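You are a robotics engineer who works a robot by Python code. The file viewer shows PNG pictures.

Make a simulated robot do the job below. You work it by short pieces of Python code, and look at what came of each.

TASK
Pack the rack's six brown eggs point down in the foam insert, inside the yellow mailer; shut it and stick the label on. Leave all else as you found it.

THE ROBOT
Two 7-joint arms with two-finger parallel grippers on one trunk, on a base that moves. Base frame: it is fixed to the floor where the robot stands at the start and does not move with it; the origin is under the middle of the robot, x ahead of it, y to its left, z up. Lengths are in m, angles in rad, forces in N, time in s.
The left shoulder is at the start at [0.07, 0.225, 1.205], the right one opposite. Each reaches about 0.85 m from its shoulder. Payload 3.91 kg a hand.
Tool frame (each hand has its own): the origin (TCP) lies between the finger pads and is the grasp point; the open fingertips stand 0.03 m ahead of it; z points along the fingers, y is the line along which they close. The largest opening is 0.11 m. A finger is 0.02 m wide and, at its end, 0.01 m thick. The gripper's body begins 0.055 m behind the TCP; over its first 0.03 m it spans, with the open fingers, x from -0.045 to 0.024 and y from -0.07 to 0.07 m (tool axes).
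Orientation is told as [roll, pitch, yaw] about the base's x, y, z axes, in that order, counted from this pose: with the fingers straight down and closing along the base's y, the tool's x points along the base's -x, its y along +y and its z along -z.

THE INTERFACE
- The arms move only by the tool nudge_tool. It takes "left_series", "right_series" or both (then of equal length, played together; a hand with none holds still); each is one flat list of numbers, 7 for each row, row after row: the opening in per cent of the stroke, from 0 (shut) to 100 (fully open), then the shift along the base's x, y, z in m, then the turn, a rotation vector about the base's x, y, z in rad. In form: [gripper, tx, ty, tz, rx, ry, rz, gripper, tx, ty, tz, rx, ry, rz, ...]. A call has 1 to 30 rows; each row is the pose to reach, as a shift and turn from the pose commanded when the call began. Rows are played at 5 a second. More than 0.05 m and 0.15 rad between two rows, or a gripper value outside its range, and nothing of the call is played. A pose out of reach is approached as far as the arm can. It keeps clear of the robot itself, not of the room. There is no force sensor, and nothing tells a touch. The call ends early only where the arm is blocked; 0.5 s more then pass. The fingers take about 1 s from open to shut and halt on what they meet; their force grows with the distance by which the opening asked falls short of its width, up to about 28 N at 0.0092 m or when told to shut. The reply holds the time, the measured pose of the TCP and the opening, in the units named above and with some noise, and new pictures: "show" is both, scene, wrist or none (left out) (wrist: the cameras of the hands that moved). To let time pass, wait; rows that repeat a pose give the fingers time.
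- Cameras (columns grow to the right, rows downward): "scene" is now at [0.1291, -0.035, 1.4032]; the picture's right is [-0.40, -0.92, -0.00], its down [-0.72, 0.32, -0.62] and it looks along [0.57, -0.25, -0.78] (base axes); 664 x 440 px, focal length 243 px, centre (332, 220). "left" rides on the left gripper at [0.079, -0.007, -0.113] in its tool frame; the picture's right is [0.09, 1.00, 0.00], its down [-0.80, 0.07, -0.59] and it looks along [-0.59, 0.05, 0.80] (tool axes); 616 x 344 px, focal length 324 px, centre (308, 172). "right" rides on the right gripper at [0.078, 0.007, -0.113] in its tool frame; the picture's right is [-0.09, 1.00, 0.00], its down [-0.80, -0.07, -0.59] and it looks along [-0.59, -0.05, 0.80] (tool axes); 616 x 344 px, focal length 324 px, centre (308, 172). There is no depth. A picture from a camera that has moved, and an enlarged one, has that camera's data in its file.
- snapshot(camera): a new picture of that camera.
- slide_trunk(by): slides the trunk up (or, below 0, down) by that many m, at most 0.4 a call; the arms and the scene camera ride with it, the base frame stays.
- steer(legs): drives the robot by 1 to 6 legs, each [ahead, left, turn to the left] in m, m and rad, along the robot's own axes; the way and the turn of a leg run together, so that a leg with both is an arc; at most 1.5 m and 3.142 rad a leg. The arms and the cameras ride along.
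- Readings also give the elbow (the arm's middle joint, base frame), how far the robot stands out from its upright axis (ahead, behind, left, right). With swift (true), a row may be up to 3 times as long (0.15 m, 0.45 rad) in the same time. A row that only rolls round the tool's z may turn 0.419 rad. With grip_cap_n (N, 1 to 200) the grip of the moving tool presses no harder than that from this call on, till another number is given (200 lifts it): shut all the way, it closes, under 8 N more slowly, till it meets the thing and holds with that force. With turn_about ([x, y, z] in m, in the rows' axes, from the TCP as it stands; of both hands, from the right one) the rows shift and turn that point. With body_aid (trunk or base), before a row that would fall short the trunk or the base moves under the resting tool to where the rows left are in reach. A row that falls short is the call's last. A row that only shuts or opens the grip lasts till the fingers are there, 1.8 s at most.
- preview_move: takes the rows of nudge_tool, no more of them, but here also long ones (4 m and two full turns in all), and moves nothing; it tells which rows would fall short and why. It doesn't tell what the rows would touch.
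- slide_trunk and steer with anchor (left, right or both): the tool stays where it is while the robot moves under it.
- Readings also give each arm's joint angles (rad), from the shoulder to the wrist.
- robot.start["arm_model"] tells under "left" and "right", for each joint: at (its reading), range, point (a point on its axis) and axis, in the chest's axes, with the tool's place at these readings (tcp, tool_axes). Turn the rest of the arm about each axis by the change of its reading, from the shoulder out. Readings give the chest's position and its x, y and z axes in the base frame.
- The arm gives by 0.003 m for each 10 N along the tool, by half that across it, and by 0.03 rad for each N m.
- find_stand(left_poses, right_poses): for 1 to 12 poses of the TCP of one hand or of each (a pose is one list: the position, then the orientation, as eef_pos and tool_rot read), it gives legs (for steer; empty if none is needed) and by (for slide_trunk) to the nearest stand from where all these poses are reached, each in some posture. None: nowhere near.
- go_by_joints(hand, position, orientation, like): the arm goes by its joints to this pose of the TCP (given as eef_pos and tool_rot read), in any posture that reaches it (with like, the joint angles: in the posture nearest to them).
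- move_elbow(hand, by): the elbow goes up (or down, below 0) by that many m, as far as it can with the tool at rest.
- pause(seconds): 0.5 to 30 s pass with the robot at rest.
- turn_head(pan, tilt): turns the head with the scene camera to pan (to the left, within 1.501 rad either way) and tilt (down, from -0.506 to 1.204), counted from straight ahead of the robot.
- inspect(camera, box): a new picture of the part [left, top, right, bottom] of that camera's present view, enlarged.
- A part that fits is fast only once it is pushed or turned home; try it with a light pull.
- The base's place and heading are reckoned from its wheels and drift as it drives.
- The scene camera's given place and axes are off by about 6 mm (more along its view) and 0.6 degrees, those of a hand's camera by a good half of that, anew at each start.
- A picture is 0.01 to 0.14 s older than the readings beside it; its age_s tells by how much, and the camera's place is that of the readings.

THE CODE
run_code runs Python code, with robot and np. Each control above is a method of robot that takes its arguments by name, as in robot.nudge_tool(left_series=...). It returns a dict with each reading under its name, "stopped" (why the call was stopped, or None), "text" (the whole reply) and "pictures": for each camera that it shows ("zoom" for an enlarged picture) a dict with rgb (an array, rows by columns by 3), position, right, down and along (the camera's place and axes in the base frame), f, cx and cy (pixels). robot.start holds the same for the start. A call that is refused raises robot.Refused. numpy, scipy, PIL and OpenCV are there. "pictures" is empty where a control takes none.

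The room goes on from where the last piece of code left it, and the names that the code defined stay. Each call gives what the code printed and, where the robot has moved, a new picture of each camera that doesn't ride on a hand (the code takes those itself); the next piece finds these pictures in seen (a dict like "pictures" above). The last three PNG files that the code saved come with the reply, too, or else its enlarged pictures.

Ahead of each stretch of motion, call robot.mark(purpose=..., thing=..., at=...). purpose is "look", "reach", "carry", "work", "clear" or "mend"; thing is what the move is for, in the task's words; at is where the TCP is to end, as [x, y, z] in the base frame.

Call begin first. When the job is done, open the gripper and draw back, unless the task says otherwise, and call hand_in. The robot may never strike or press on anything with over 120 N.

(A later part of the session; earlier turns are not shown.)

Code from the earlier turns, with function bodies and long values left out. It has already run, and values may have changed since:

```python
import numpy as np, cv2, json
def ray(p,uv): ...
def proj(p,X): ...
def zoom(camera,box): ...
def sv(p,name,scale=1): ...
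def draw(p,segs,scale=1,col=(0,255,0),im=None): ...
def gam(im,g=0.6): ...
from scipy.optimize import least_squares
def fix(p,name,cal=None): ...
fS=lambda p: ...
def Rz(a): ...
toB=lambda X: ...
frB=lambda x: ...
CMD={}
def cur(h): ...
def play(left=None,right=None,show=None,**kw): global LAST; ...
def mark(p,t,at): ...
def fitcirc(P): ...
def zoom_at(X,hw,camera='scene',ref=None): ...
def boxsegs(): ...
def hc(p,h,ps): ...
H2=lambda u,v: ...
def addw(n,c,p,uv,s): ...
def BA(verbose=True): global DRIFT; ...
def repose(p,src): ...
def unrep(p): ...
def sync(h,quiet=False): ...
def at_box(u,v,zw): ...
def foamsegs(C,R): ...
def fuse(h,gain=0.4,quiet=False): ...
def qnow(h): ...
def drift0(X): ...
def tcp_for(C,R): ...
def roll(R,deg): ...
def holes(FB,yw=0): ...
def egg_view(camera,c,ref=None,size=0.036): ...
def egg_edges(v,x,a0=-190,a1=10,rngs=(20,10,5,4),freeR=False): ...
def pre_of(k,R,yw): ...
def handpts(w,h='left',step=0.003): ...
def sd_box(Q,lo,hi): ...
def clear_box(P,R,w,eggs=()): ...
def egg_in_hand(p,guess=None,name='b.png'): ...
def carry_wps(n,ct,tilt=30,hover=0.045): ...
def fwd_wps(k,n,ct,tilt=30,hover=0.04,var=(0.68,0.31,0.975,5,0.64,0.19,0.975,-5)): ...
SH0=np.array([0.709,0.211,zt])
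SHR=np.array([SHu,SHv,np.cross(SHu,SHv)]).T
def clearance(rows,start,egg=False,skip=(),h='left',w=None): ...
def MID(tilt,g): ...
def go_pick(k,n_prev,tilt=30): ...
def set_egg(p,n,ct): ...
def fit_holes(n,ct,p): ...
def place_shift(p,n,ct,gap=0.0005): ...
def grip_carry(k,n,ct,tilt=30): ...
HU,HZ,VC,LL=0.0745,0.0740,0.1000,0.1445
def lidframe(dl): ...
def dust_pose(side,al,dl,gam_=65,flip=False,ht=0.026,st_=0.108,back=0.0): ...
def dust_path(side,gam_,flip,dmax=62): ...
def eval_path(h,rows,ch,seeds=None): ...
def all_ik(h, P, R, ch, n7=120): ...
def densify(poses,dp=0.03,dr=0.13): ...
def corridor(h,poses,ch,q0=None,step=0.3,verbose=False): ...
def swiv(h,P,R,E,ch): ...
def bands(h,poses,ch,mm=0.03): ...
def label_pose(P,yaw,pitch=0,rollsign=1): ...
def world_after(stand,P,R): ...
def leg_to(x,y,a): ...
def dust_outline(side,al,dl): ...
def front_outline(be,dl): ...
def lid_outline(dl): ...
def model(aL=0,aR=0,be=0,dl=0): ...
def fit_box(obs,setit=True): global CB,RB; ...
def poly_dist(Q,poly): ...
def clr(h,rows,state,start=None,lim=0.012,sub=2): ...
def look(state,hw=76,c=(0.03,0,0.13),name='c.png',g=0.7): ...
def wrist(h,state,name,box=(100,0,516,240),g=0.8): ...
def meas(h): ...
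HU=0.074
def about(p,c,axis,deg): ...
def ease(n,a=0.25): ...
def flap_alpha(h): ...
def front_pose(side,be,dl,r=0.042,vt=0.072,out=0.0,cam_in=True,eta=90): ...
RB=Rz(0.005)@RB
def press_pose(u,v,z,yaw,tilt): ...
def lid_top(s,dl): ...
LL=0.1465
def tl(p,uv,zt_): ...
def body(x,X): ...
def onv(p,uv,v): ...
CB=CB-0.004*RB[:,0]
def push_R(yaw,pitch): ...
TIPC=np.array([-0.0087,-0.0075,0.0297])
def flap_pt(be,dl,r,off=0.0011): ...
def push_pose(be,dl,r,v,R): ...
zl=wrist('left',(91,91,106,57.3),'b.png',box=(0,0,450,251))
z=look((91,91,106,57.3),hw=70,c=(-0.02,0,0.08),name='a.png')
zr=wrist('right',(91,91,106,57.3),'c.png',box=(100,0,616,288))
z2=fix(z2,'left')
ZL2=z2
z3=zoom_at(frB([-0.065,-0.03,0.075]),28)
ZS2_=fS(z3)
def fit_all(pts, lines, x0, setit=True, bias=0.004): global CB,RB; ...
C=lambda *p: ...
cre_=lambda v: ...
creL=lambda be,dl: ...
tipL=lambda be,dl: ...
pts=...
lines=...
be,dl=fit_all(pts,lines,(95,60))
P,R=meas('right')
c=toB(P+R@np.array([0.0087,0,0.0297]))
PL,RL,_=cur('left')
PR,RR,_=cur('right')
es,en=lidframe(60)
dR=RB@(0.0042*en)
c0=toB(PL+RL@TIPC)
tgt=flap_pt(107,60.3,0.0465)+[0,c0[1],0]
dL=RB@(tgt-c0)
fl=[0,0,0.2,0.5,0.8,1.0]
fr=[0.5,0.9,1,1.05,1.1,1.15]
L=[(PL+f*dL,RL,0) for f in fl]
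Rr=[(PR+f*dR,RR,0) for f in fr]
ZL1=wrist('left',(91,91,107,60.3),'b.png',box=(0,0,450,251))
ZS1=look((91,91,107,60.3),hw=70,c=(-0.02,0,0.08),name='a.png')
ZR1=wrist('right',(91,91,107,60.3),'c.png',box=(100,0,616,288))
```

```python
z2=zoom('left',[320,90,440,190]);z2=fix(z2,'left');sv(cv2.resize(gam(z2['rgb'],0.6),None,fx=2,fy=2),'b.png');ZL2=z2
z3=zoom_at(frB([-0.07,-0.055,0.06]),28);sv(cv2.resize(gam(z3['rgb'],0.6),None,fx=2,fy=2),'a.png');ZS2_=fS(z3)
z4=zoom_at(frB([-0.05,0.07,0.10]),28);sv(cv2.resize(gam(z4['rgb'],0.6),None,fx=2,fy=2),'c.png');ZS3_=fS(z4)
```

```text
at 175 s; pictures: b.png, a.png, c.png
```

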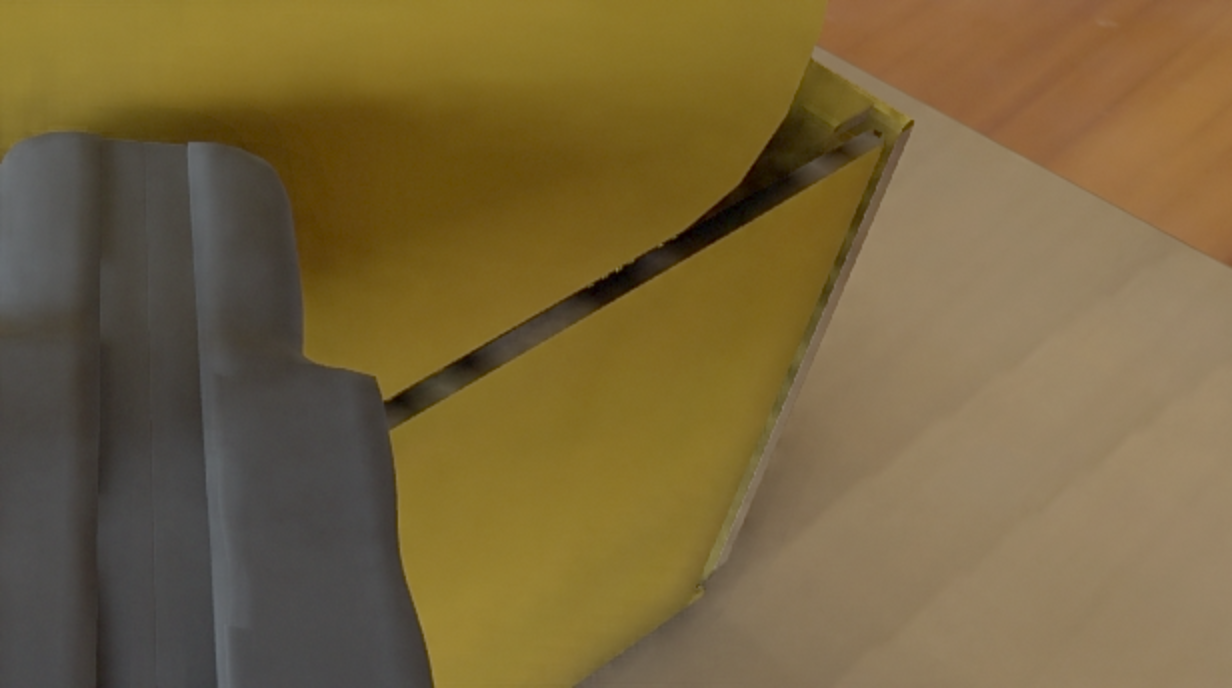

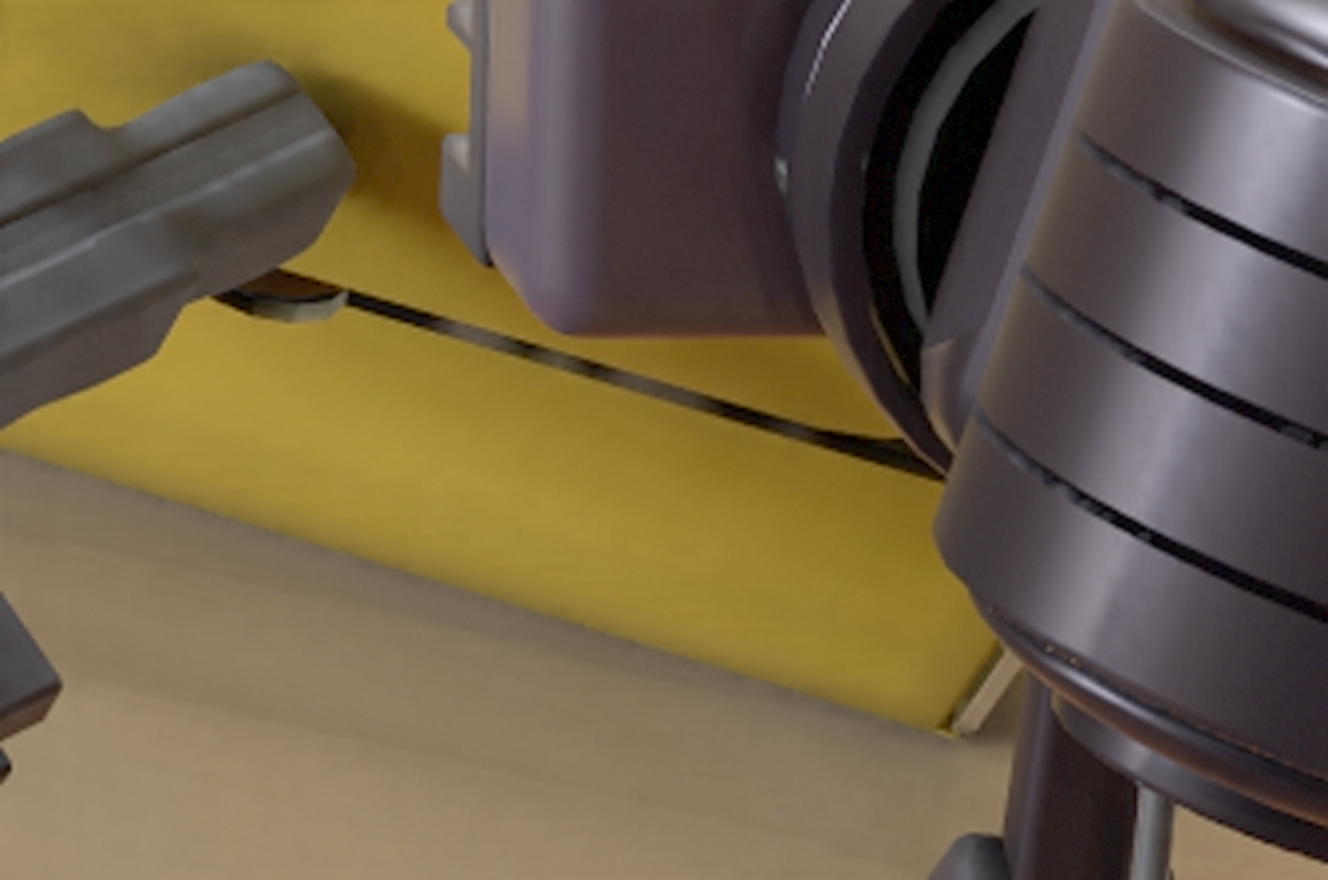

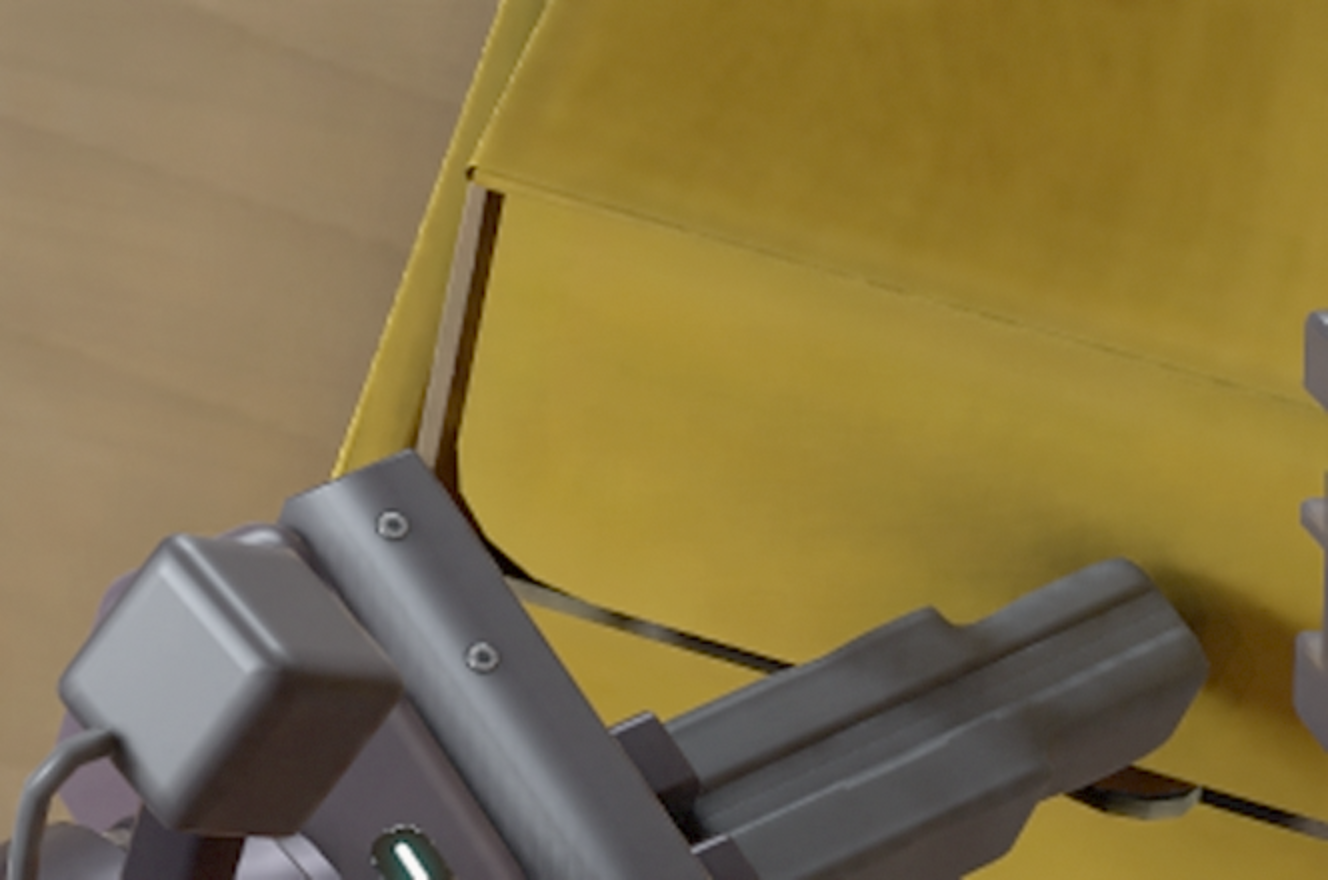

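```python
wallO=lambda be,dl:(np.array([-0.0763,.1,0.075]),np.array([-0.0763,-.1,0.075]))
wallB=lambda be,dl:(np.array([-0.0763,.1,0.001]),np.array([-0.0763,-.1,0.001]))
pts=[(ZL1,H2(36,290),C(0.0763,0.1113,0.075),0),(ZL2,H2(914,122),C(-0.0763,-0.1113,0.075),0),(ZL2,H2(725,563),C(-0.0763,-0.1113,0.002),0),
(ZL1,H2(65,325),cre_(0.1005),0),(ZL1,H2(1155,2),cre_(-0.1005),0),(ZR1,H2(176,258),cre_(-0.1005),0),(ZR1,H2(1098,298),cre_(0.1005),0),
(ZS1,H2(424,145),C(0.0763,0.1113,0.075),1),(ZS1,H2(1026,303),C(0.0763,-0.1113,0.075),1),(ZS2_,H2(965,736),C(-0.0763,-0.1113,0.0),1),(ZS3_,H2(470,168),cre_(0.1005),1)]
lines=[(ZL2,H2(500,337),tipL,0),(ZL2,H2(660,246),tipL,0),(ZL1,H2(690,552),tipL,0),(ZS2_,H2(320,280),tipL,1),(ZS2_,H2(840,432),tipL,1),(ZS3_,H2(600,602),tipL,1),(ZR1,H2(400,275),creL,0),
(ZL2,H2(500,367),wallO,0),(ZL2,H2(760,218),wallO,0),(ZS2_,H2(600,383),wallO,1),(ZS3_,H2(600,622),wallO,1),(ZS2_,H2(300,540),wallB,1)]
be,dl=fit_all(pts,lines,(100,61),bias=0.002)
print(CB,np.degrees(np.arctan2(RB[1,0],RB[0,0])),'tip',flap_pt(be,dl,0.0665).round(4))
P,R=meas('left');c=toB(P+R@TIPC);print('left corner',c.round(4),'flap',flap_pt(be,dl,0.05).round(4),flap_pt(be,dl,0.045).round(4))
P,R=meas('right');c=toB(P+R@np.array([0.0087,0,0.0297]));print('right tip',c.round(4),'delta at tip',np.degrees(np.arctan2(HU-c[0],c[2]-HZ)),'s',np.hypot(HU-c[0],c[2]-HZ))
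sv(draw(ZL1,model(91,91,be,dl),scale=2,im=cv2.resize(gam(ZL1['rgb'],0.8),None,fx=2,fy=2)),'b.png')
sv(draw(ZS1,model(91,91,be,dl),scale=2,im=cv2.resize(gam(ZS1['rgb'],0.8),None,fx=2,fy=2)),'a.png')
print('sheet',toB(SH0), toB(SH0+SHR@np.array([0,-0.435,0])))
for p in (ZL2,ZS2_):
    o=toB(p['position']);print(o.round(3),np.degrees(np.arctan2(o[2]-0.075,-0.074-o[0])))
```

```text
fit [ 2.900000e-03 -2.600000e-03 -3.860000e-02  1.006758e+02  6.178640e+01
  2.000000e-03  1.100000e-03] res [ 0.6  0.9 -0.5  1.  -1.1  3.3 -0.9  1.8  0.4  0.6 -3.7  1.3 -2.6  0.7
  1.1 -1.7 -0.8 -2.4  0.3  0.9 -0.   0.9 -0.2 -0.3  0.2 -0.2 -0.3  1.
  0.1  0.3  0.  -0.4  0.9 -0.1 -0.   0.5  0.   0. ]
[ 0.57139584 -0.17954699  0.8605    ] -9.10652639132663 tip [-0.0762  0.      0.0802]
left corner [-0.0694  0.0091  0.1004] flap [-0.0712  0.      0.0959] [-0.0697  0.      0.1007]
right tip [-0.0404 -0.0403  0.1399] delta at tip 60.05209362326033 s 0.1320147612505177
sheet [0.07405768 0.40740314 0.        ] [ 0.11523319 -0.02562575  0.00394504]
[-0.162  0.09   0.211] 57.16113633339894
[-0.434  0.029  0.777] 62.846536602425914
at 175 s; pictures: b.png, a.png
```

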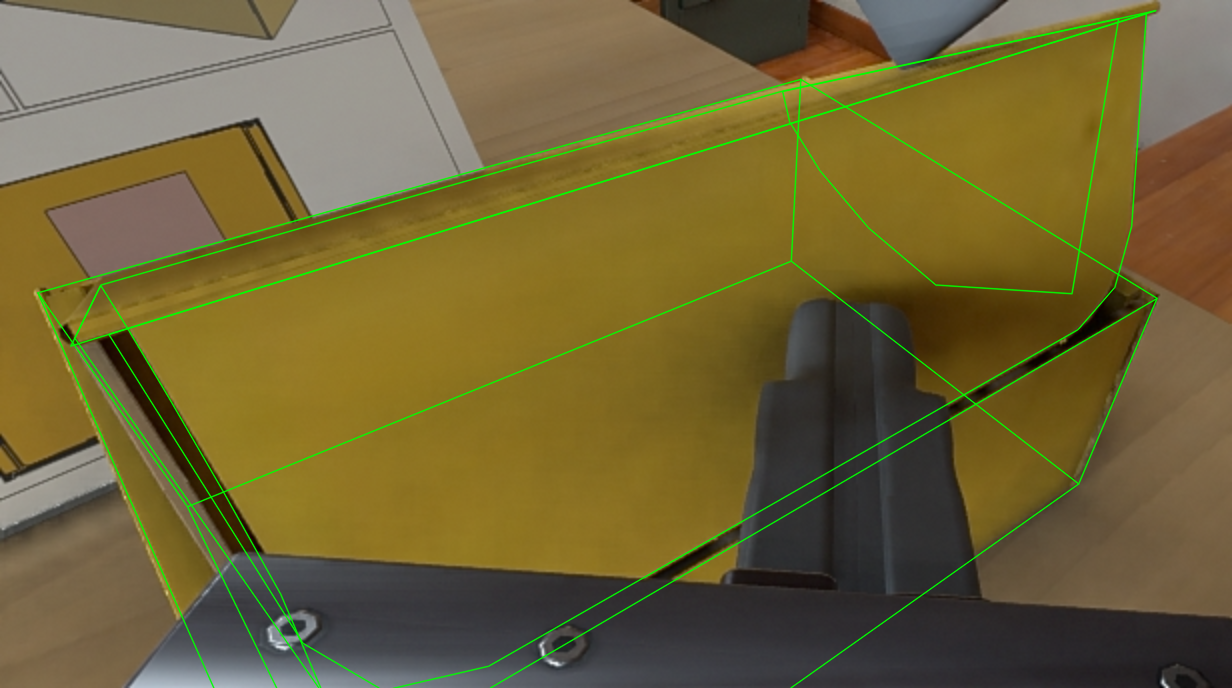

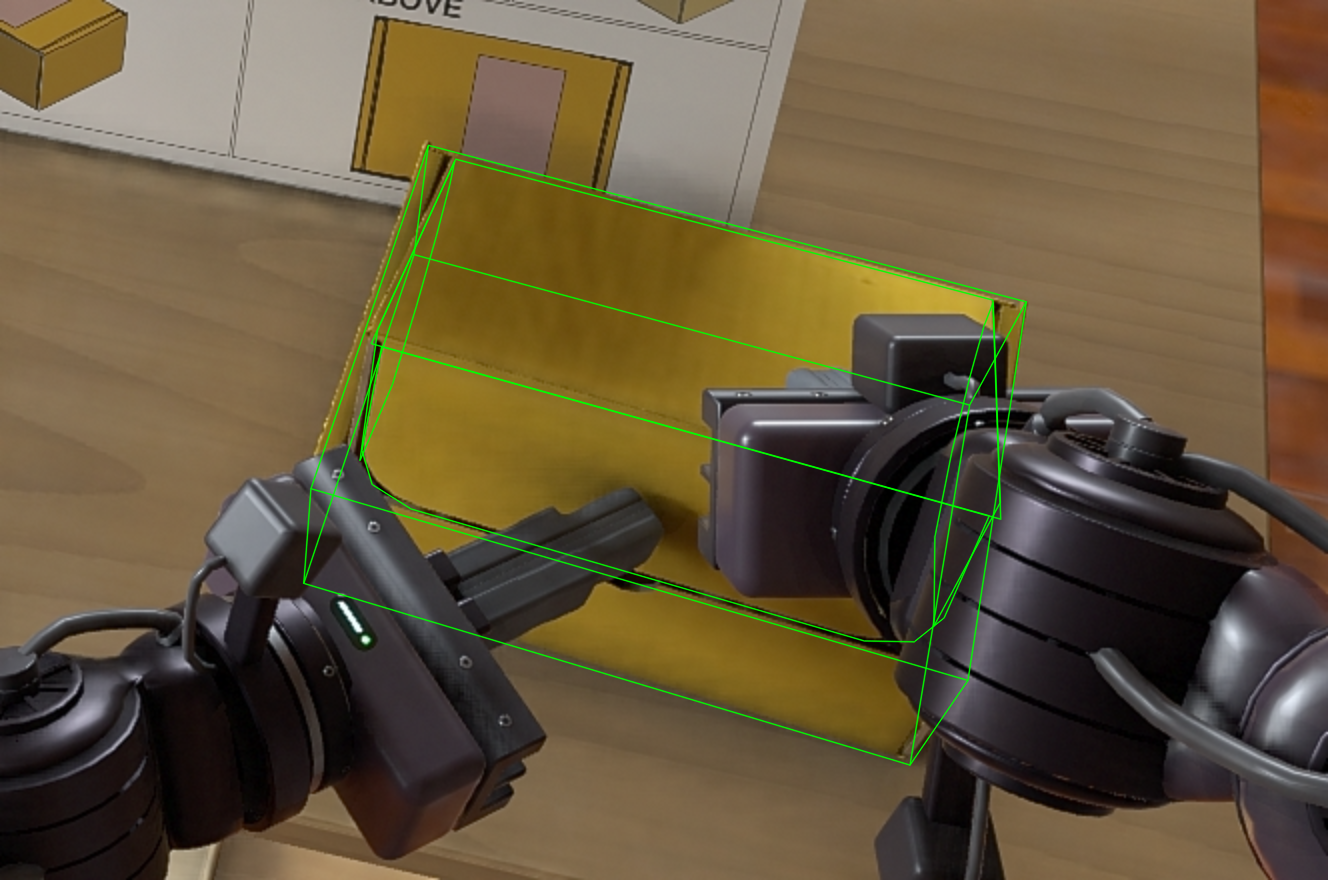

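```python
PL,RL,_=cur('left');PR,RR,_=cur('right')
dL=RB@np.array([0.0065,0,0.0]);dR=RB@np.array([-0.001,0,0.0])
fl=[0.35,0.75,1.0]
L=[(PL+f*dL,RL,0) for f in fl];Rr=[(PR+f*dR,RR,0) for f in fl]
mark('work','front flap of the mailer',L[-1][0])
play(left=L,right=Rr)
ZL1=wrist('left',(91,91,107,61.8),'c.png',box=(0,0,450,251))
z2=zoom('left',[320,90,440,190]);z2=fix(z2,'left');sv(cv2.resize(gam(z2['rgb'],0.6),None,fx=2,fy=2),'b.png');ZL2=z2
z3=zoom_at(frB([-0.07,0.0,0.08]),45);sv(cv2.resize(gam(z3['rgb'],0.6),None,fx=2,fy=2),'a.png');ZS2_=fS(z3)
```

```text
left pos [ 0.4869 -0.1436  0.9744] err mm [-1.7  0.2 -1.3] rot err [ 0.012  0.009 -0.006] w 0.0001 q [ 0.73  0.58 -1.99  1.47  0.84 -0.08 -2.15] elb [0.31 0.25 1.24]
right pos [ 0.5119 -0.2158  1.0291] err mm [2.1 0.  3.1] rot err [ 0.006 -0.008 -0.002] w 0.0 q [ 0.56  0.73 -1.2   1.89 -0.24 -0.94  1.28] elb [ 0.17 -0.52  1.24]
t 176.1 stopped None
at 176 s; pictures: scene, c.png, b.png, a.png
```

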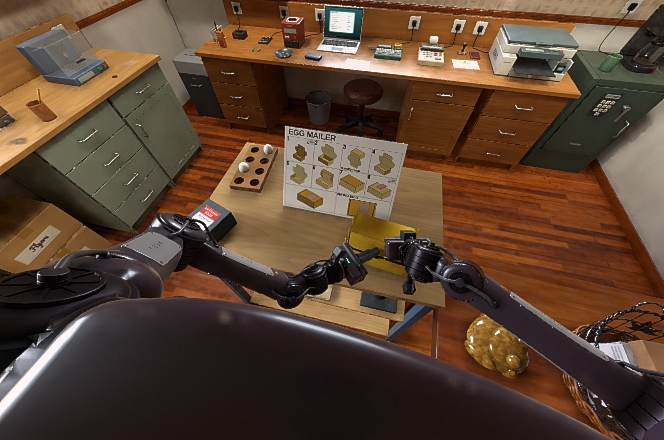

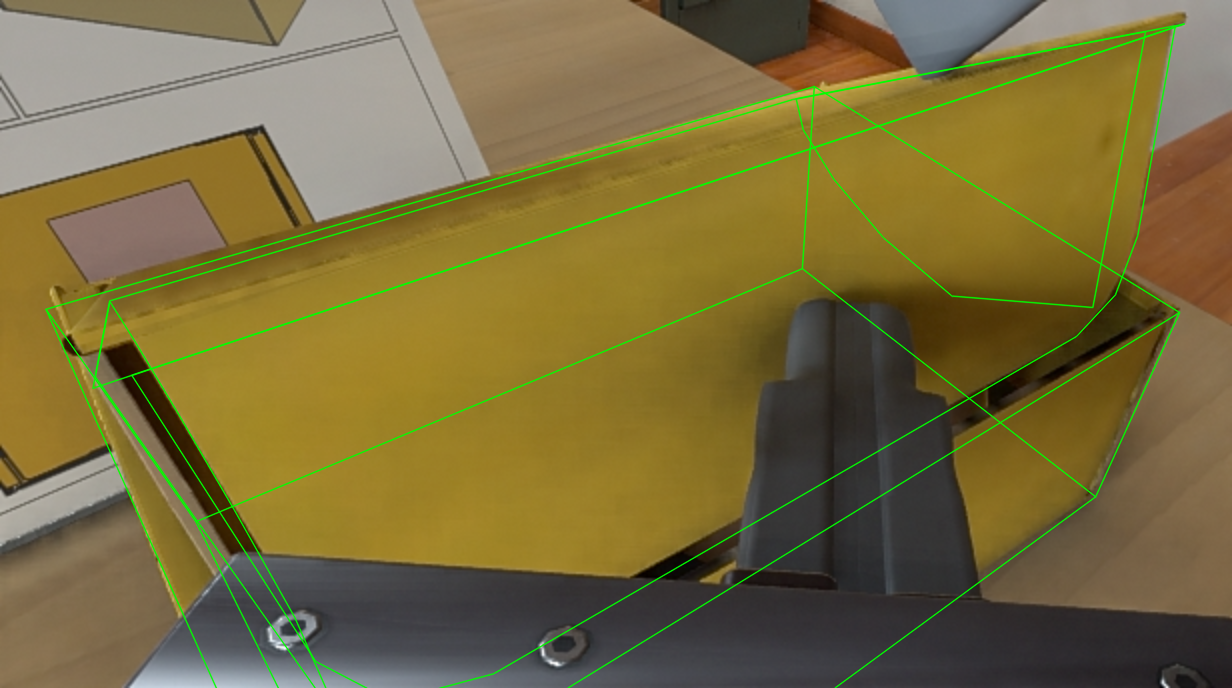

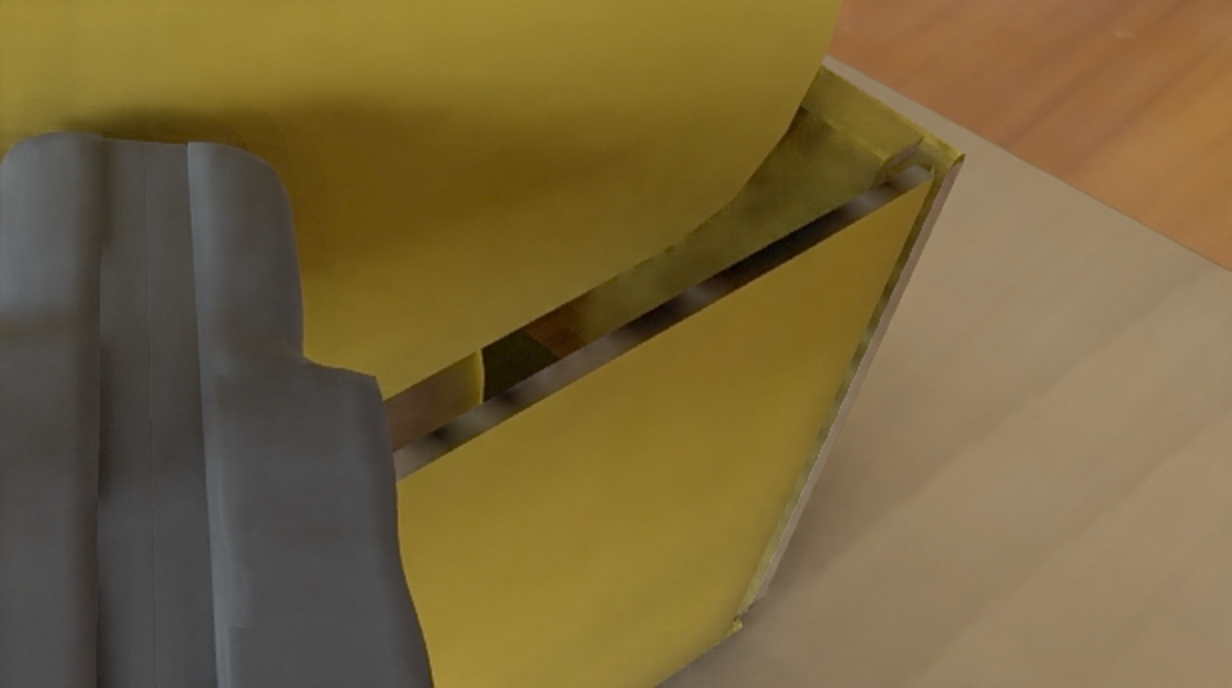

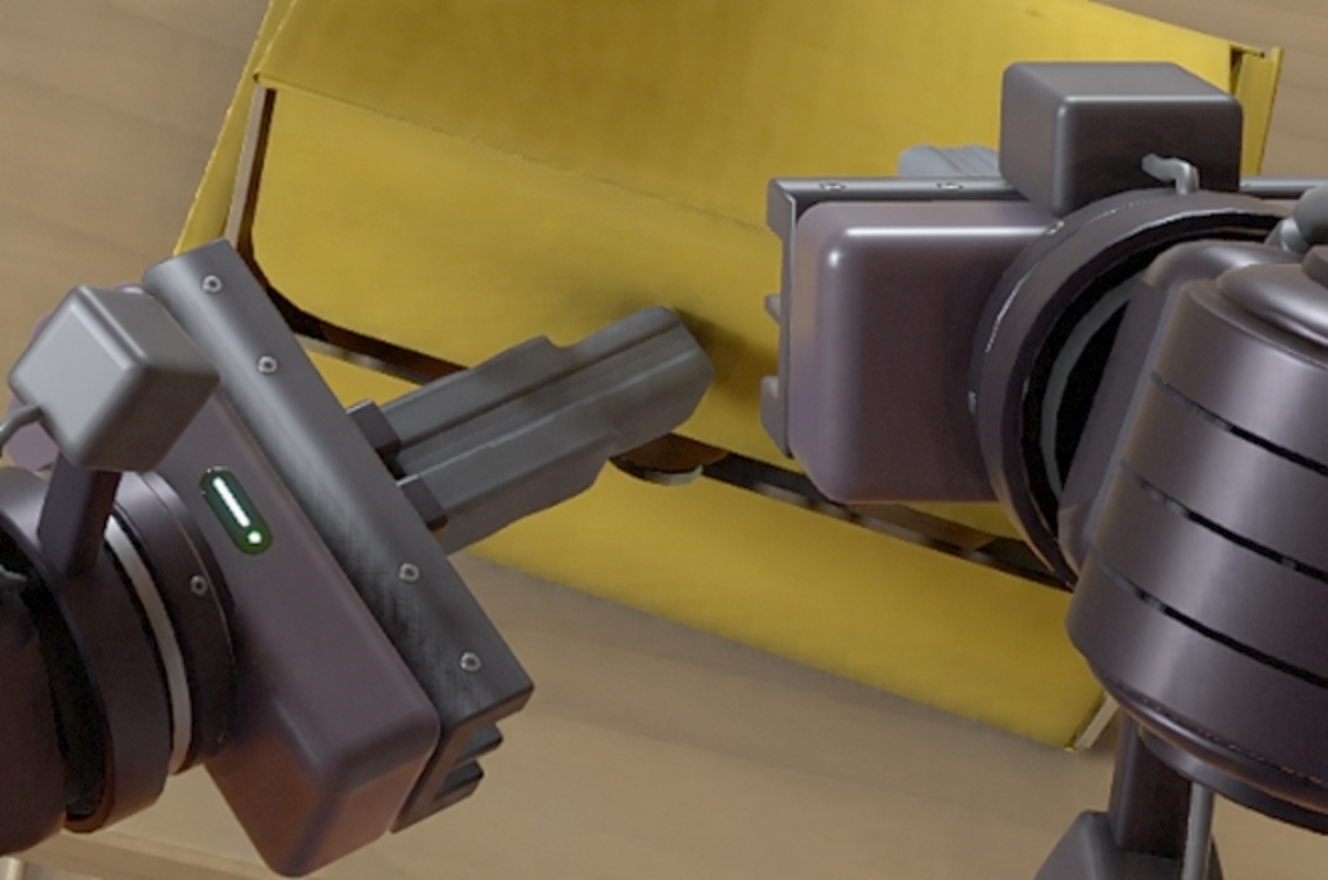

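```python
PL,RL,_=cur('left');PR,RR,_=cur('right')
dl_=[(0.0022,-0.0008),(0.0032,-0.003),(0.003,-0.0062)];dr_=[(-0.0002,-0.0003),(-0.0011,-0.0019),(-0.0026,-0.0045)]
L=[(PL+RB@np.array([a,0,b]),RL,0) for a,b in dl_];Rr=[(PR+RB@np.array([a,0,b]),RR,0) for a,b in dr_]
mark('work','front flap of the mailer',L[-1][0])
play(left=L,right=Rr)
ZL1=wrist('left',(91,91,109,64),'c.png',box=(0,0,450,251))
z2=zoom('left',[320,90,440,190]);z2=fix(z2,'left');sv(cv2.resize(gam(z2['rgb'],0.6),None,fx=2,fy=2),'b.png');ZL2=z2
z3=zoom_at(frB([-0.07,0.0,0.08]),45);sv(cv2.resize(gam(z3['rgb'],0.6),None,fx=2,fy=2),'a.png');ZS2_=fS(z3)
```

```text
left pos [ 0.4904 -0.143   0.969 ] err mm [-1.1  1.3 -0.5] rot err [ 0.011  0.006 -0.004] w 0.0001 q [ 0.72  0.56 -1.98  1.43  0.84 -0.06 -2.14] elb [0.31 0.25 1.23]
right pos [ 0.5092 -0.2169  1.0242] err mm [ 2.  -1.5  2.7] rot err [ 0.008 -0.009 -0.003] w 0.0 q [ 0.55  0.73 -1.22  1.89 -0.21 -0.93  1.27] elb [ 0.17 -0.52  1.24]
t 177.2 stopped None
at 177 s; pictures: scene, c.png, b.png, a.png
```

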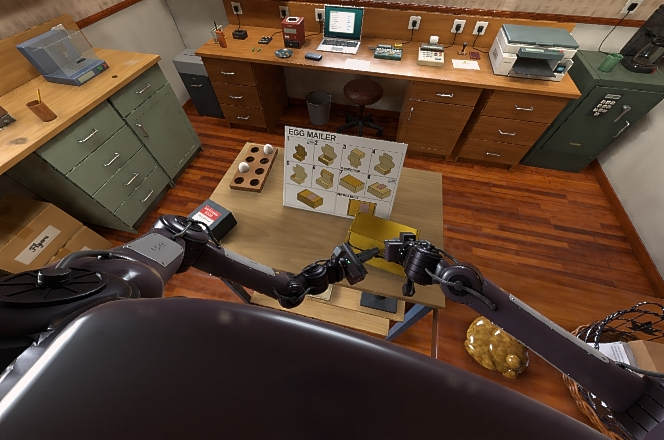

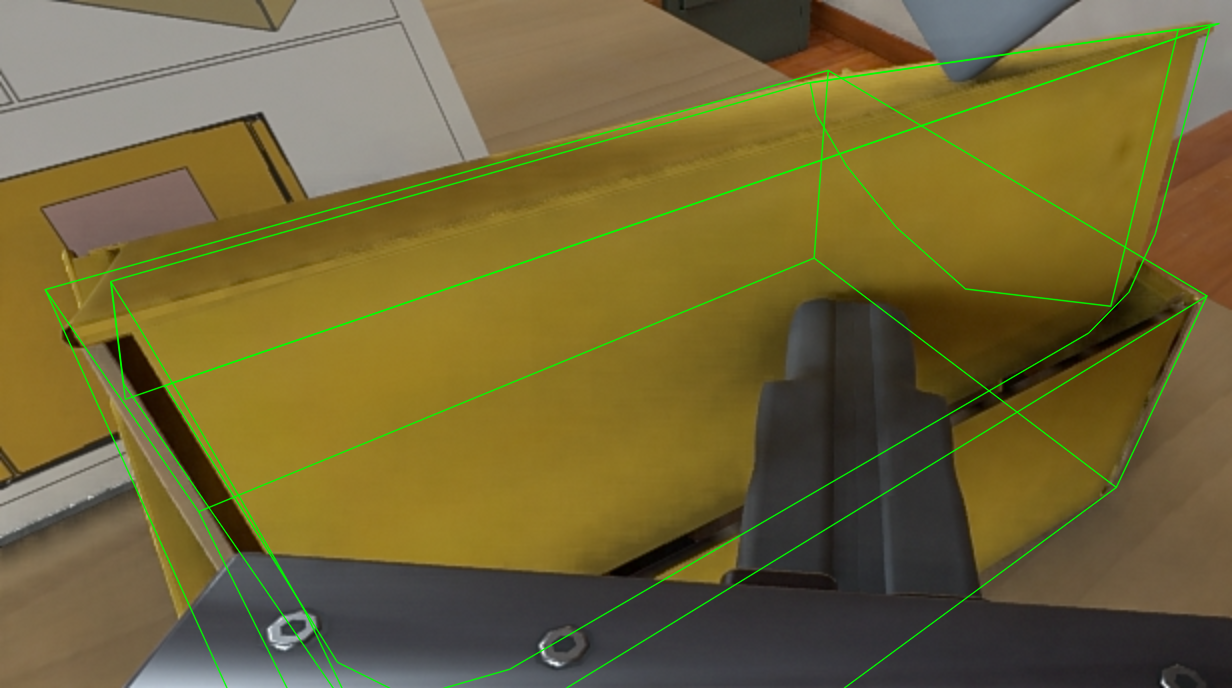

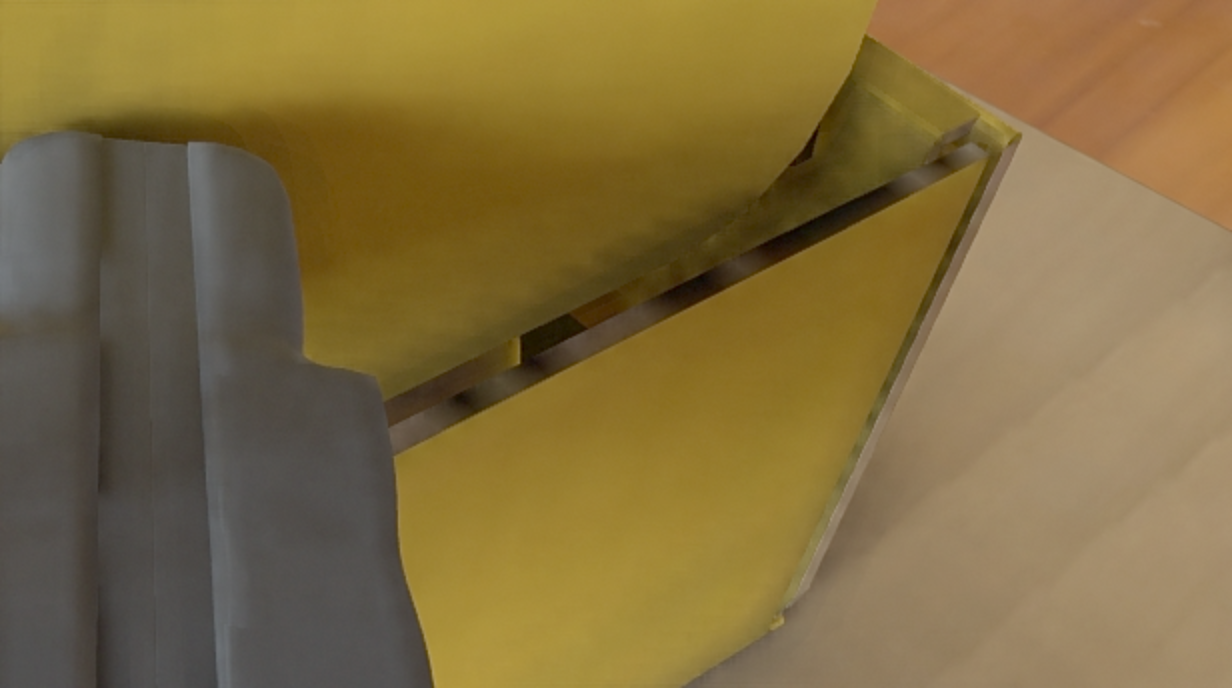

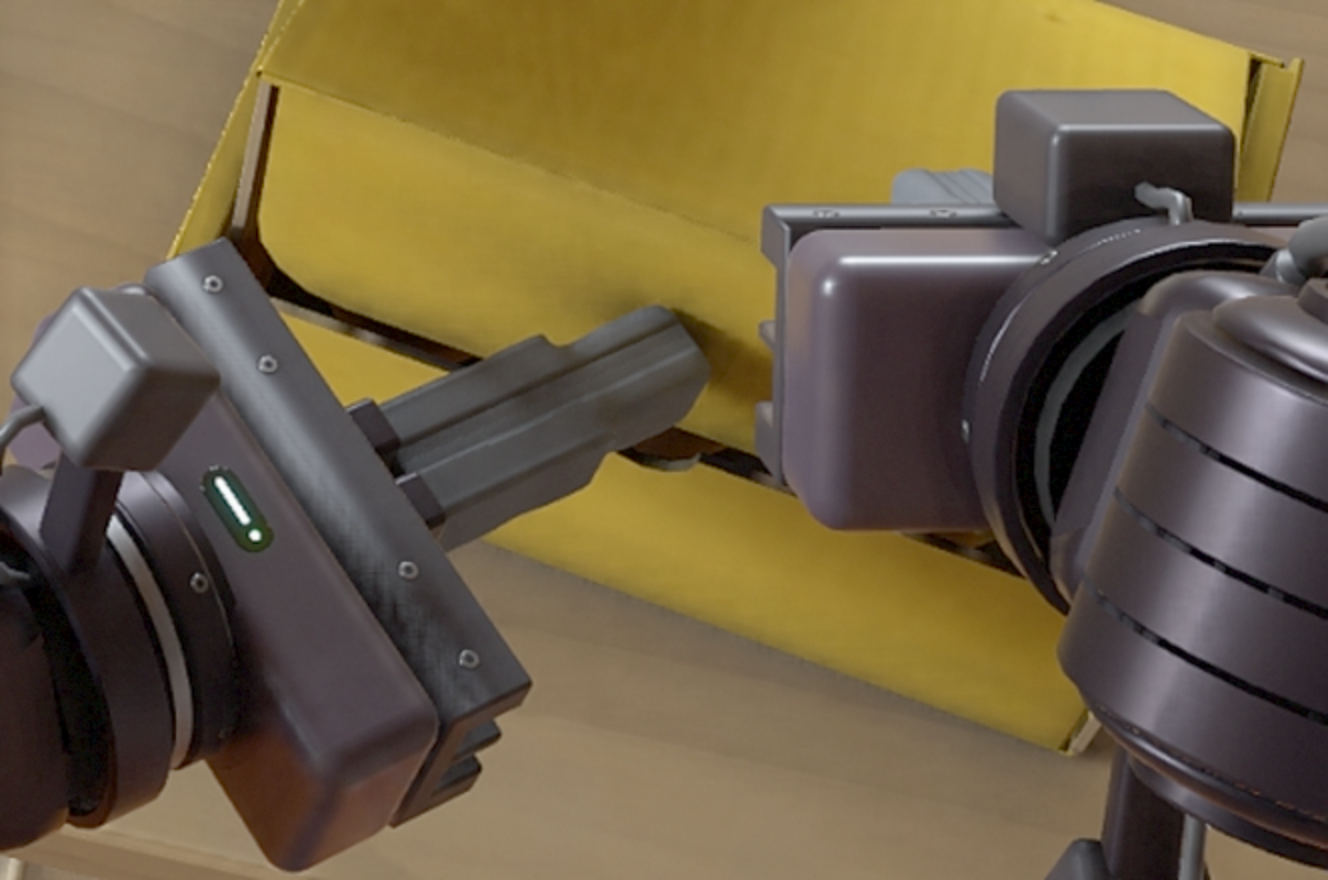

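```python
PL,RL,_=cur('left');PR,RR,_=cur('right')
fl=np.array([0.2,0.5,0.8,1.0]);fr=np.array([0.3,0.6,0.85,1.0])
L=[(PL+f*RB@np.array([0.0003,0,-0.008]),RL,0) for f in fl];Rr=[(PR+f*RB@np.array([-0.0048,0,-0.0108]),RR,0) for f in fr]
mark('work','lid of the mailer',Rr[-1][0])
play(left=L,right=Rr)
ZL1=wrist('left',None,'c.png',box=(0,0,480,268))
z2=zoom('left',[330,90,450,190]);z2=fix(z2,'left');sv(cv2.resize(gam(z2['rgb'],0.6),None,fx=2,fy=2),'b.png');ZL2=z2
ZS1=look(None,hw=70,c=(-0.02,0,0.08),name='a.png')
```

```text
left pos [ 0.4905 -0.1432  0.9605] err mm [-1.3  1.1 -1. ] rot err [ 0.013  0.008 -0.006] w 0.0001 q [ 0.7   0.55 -1.98  1.39  0.85 -0.05 -2.13] elb [0.31 0.24 1.23]
right pos [ 0.5052 -0.2144  1.016 ] err mm [2.7 0.3 5.3] rot err [ 0.005 -0.01  -0.004] w 0.0 q [ 0.55  0.73 -1.25  1.88 -0.15 -0.92  1.24] elb [ 0.17 -0.52  1.24]
t 178.4 stopped None
at 178 s; pictures: scene, c.png, b.png, a.png
```

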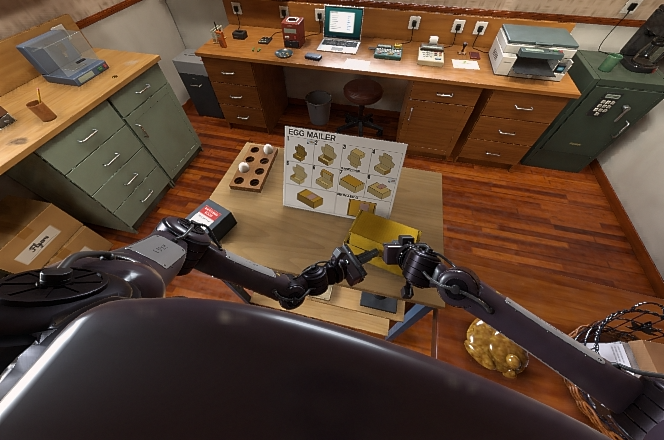

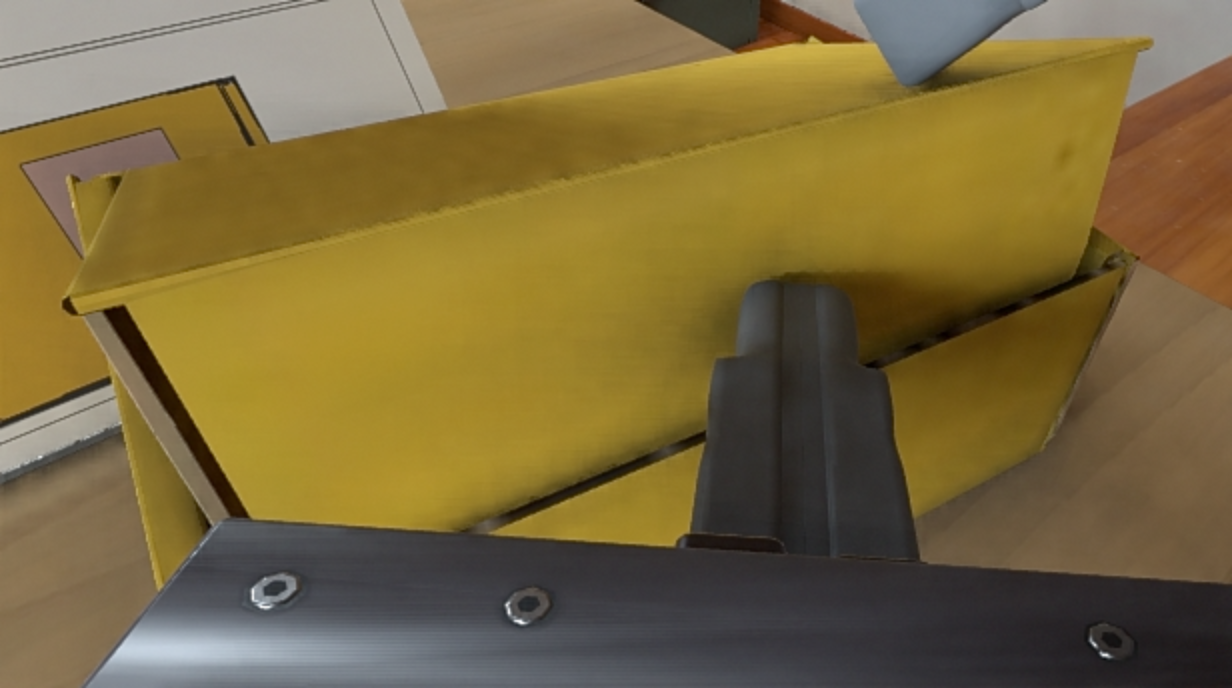

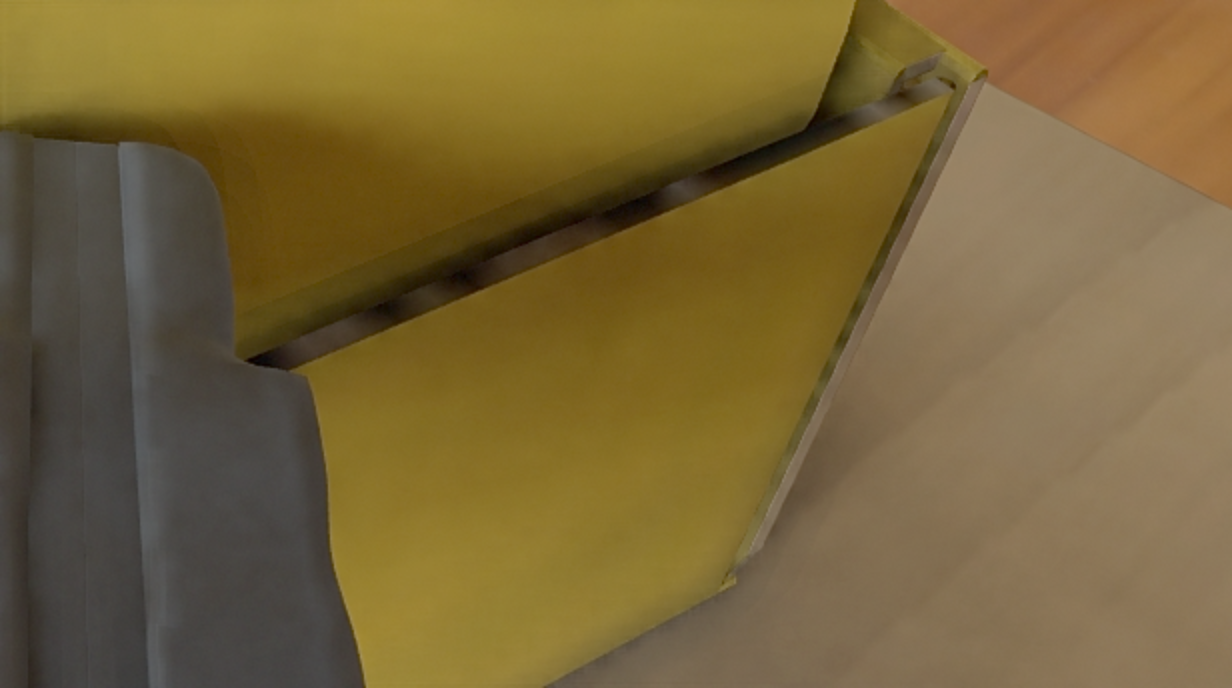

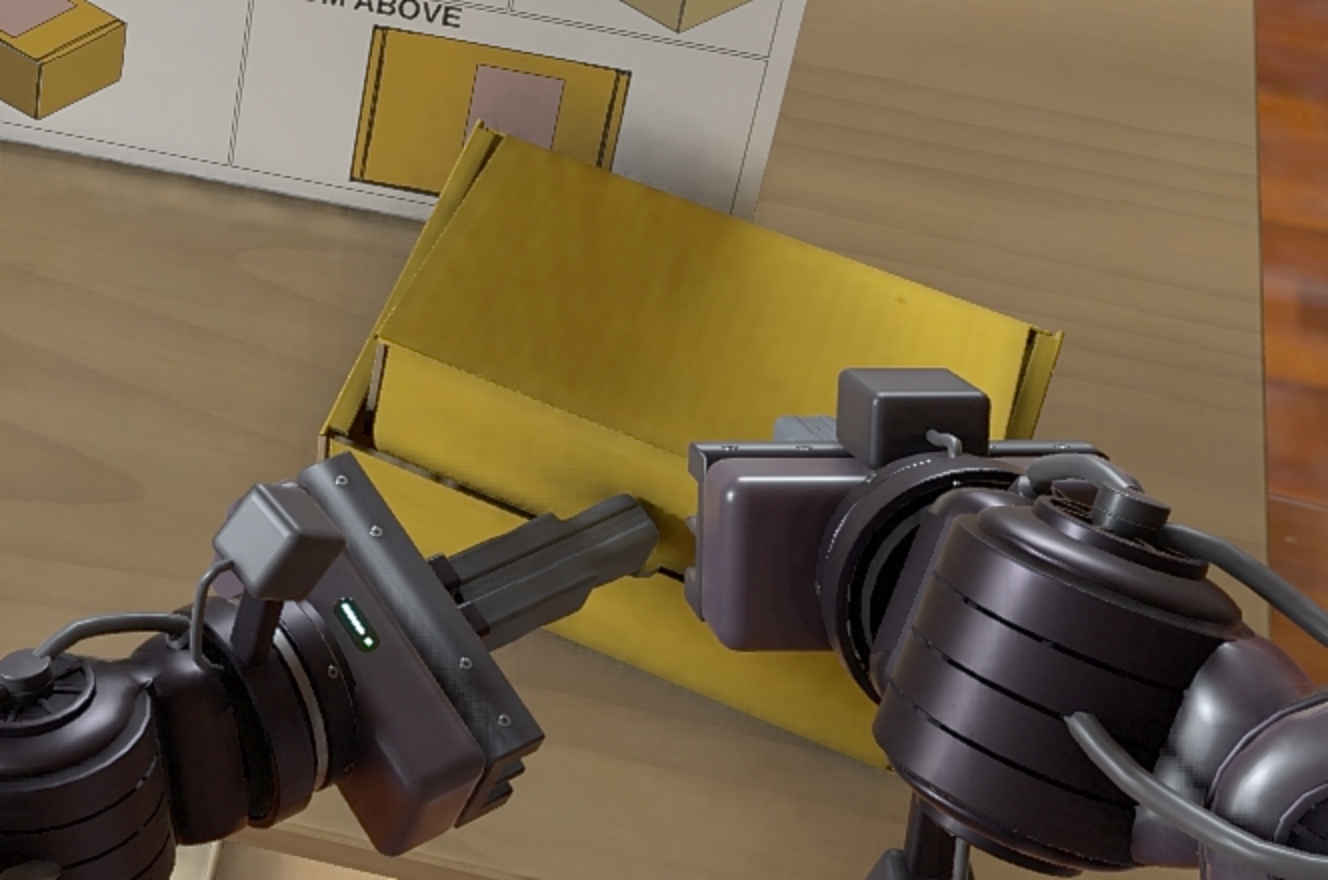

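```python
ZR1=wrist('right',None,'c.png',box=(100,0,616,288))
pts=[(ZL1,H2(68,177),C(0.0763,0.1113,0.075),0),(ZL2,H2(988,72),C(-0.0763,-0.1113,0.075),0),(ZL2,H2(760,548),C(-0.0763,-0.1113,0.002),0),
(ZL1,H2(65,298),cre_(0.1005),0),(ZL1,H2(1150,38),cre_(-0.1005),0),
(ZS1,H2(478,121),C(0.0763,0.1113,0.075),1),(ZS1,H2(1064,333),C(0.0763,-0.1113,0.075),1),(ZS1,H2(320,434),C(-0.0763,0.1113,0.075),1),(ZS1,H2(378,336),cre_(0.1005),1)]
lines=[(ZL2,H2(500,283),wallO,0),(ZL2,H2(800,156),wallO,0),(ZL1,H2(550,510),wallO,0),(ZS1,H2(480,500),wallO,1),(ZS1,H2(720,700),wallB,1)]
be,dl=fit_all(pts,lines,(104,68),bias=0.002)
print(CB,np.degrees(np.arctan2(RB[1,0],RB[0,0])),'tip',flap_pt(be,dl,0.0665).round(4))
P,R=meas('left');c=toB(P+R@TIPC);print('left corner',c.round(4))
P,R=meas('right');c=toB(P+R@np.array([0.0087,0,0.0297]));print('right tip',c.round(4),'delta at tip',np.degrees(np.arctan2(HU-c[0],c[2]-HZ)),'s',np.hypot(HU-c[0],c[2]-HZ),'cmd err',(P-CMD['right']['P']).round(4))
sv(draw(ZL1,model(91,91,be,dl),scale=2,im=cv2.resize(gam(ZL1['rgb'],0.8),None,fx=2,fy=2)),'b.png')
sv(draw(ZS1,model(91,91,be,dl),scale=2,im=cv2.resize(gam(ZS1['rgb'],0.8),None,fx=2,fy=2)),'a.png')
sv(draw(ZR1,model(91,91,be,dl),scale=2,im=cv2.resize(gam(ZR1['rgb'],0.8),None,fx=2,fy=2)),'c.png')
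print('sheet',toB(SH0), toB(SH0+SHR@np.array([0,-0.435,0])))
```

```text
fit [ 8.20000e-03 -7.20000e-03 -1.12900e-01  1.04000e+02  6.85548e+01
  1.40000e-03  3.00000e-04] res [ 1.5  0.1 -0.3  0.3 -1.1  2.8 -0.3  0.6  0.6 -0.5  0.9 -0.8 -0.7 -2.5
  1.   1.6 -0.5  0.2 -0.2 -0.2 -0.4  0.4  0.2 -0.3  0.2  0.   0. ]
[ 0.57956705 -0.18670912  0.8605    ] -15.576406976239566 tip [-0.0721  0.      0.0618]
left corner [-0.0709  0.0079  0.0855]
right tip [-0.0515 -0.0408  0.1265] delta at tip 67.29833679216655 s 0.13606133936324855 cmd err [0.003  0.0001 0.0041]
sheet [0.01788517 0.41785829 0.        ] [ 0.10759252 -0.00777304  0.00394504]
at 178 s; pictures: b.png, a.png, c.png
```

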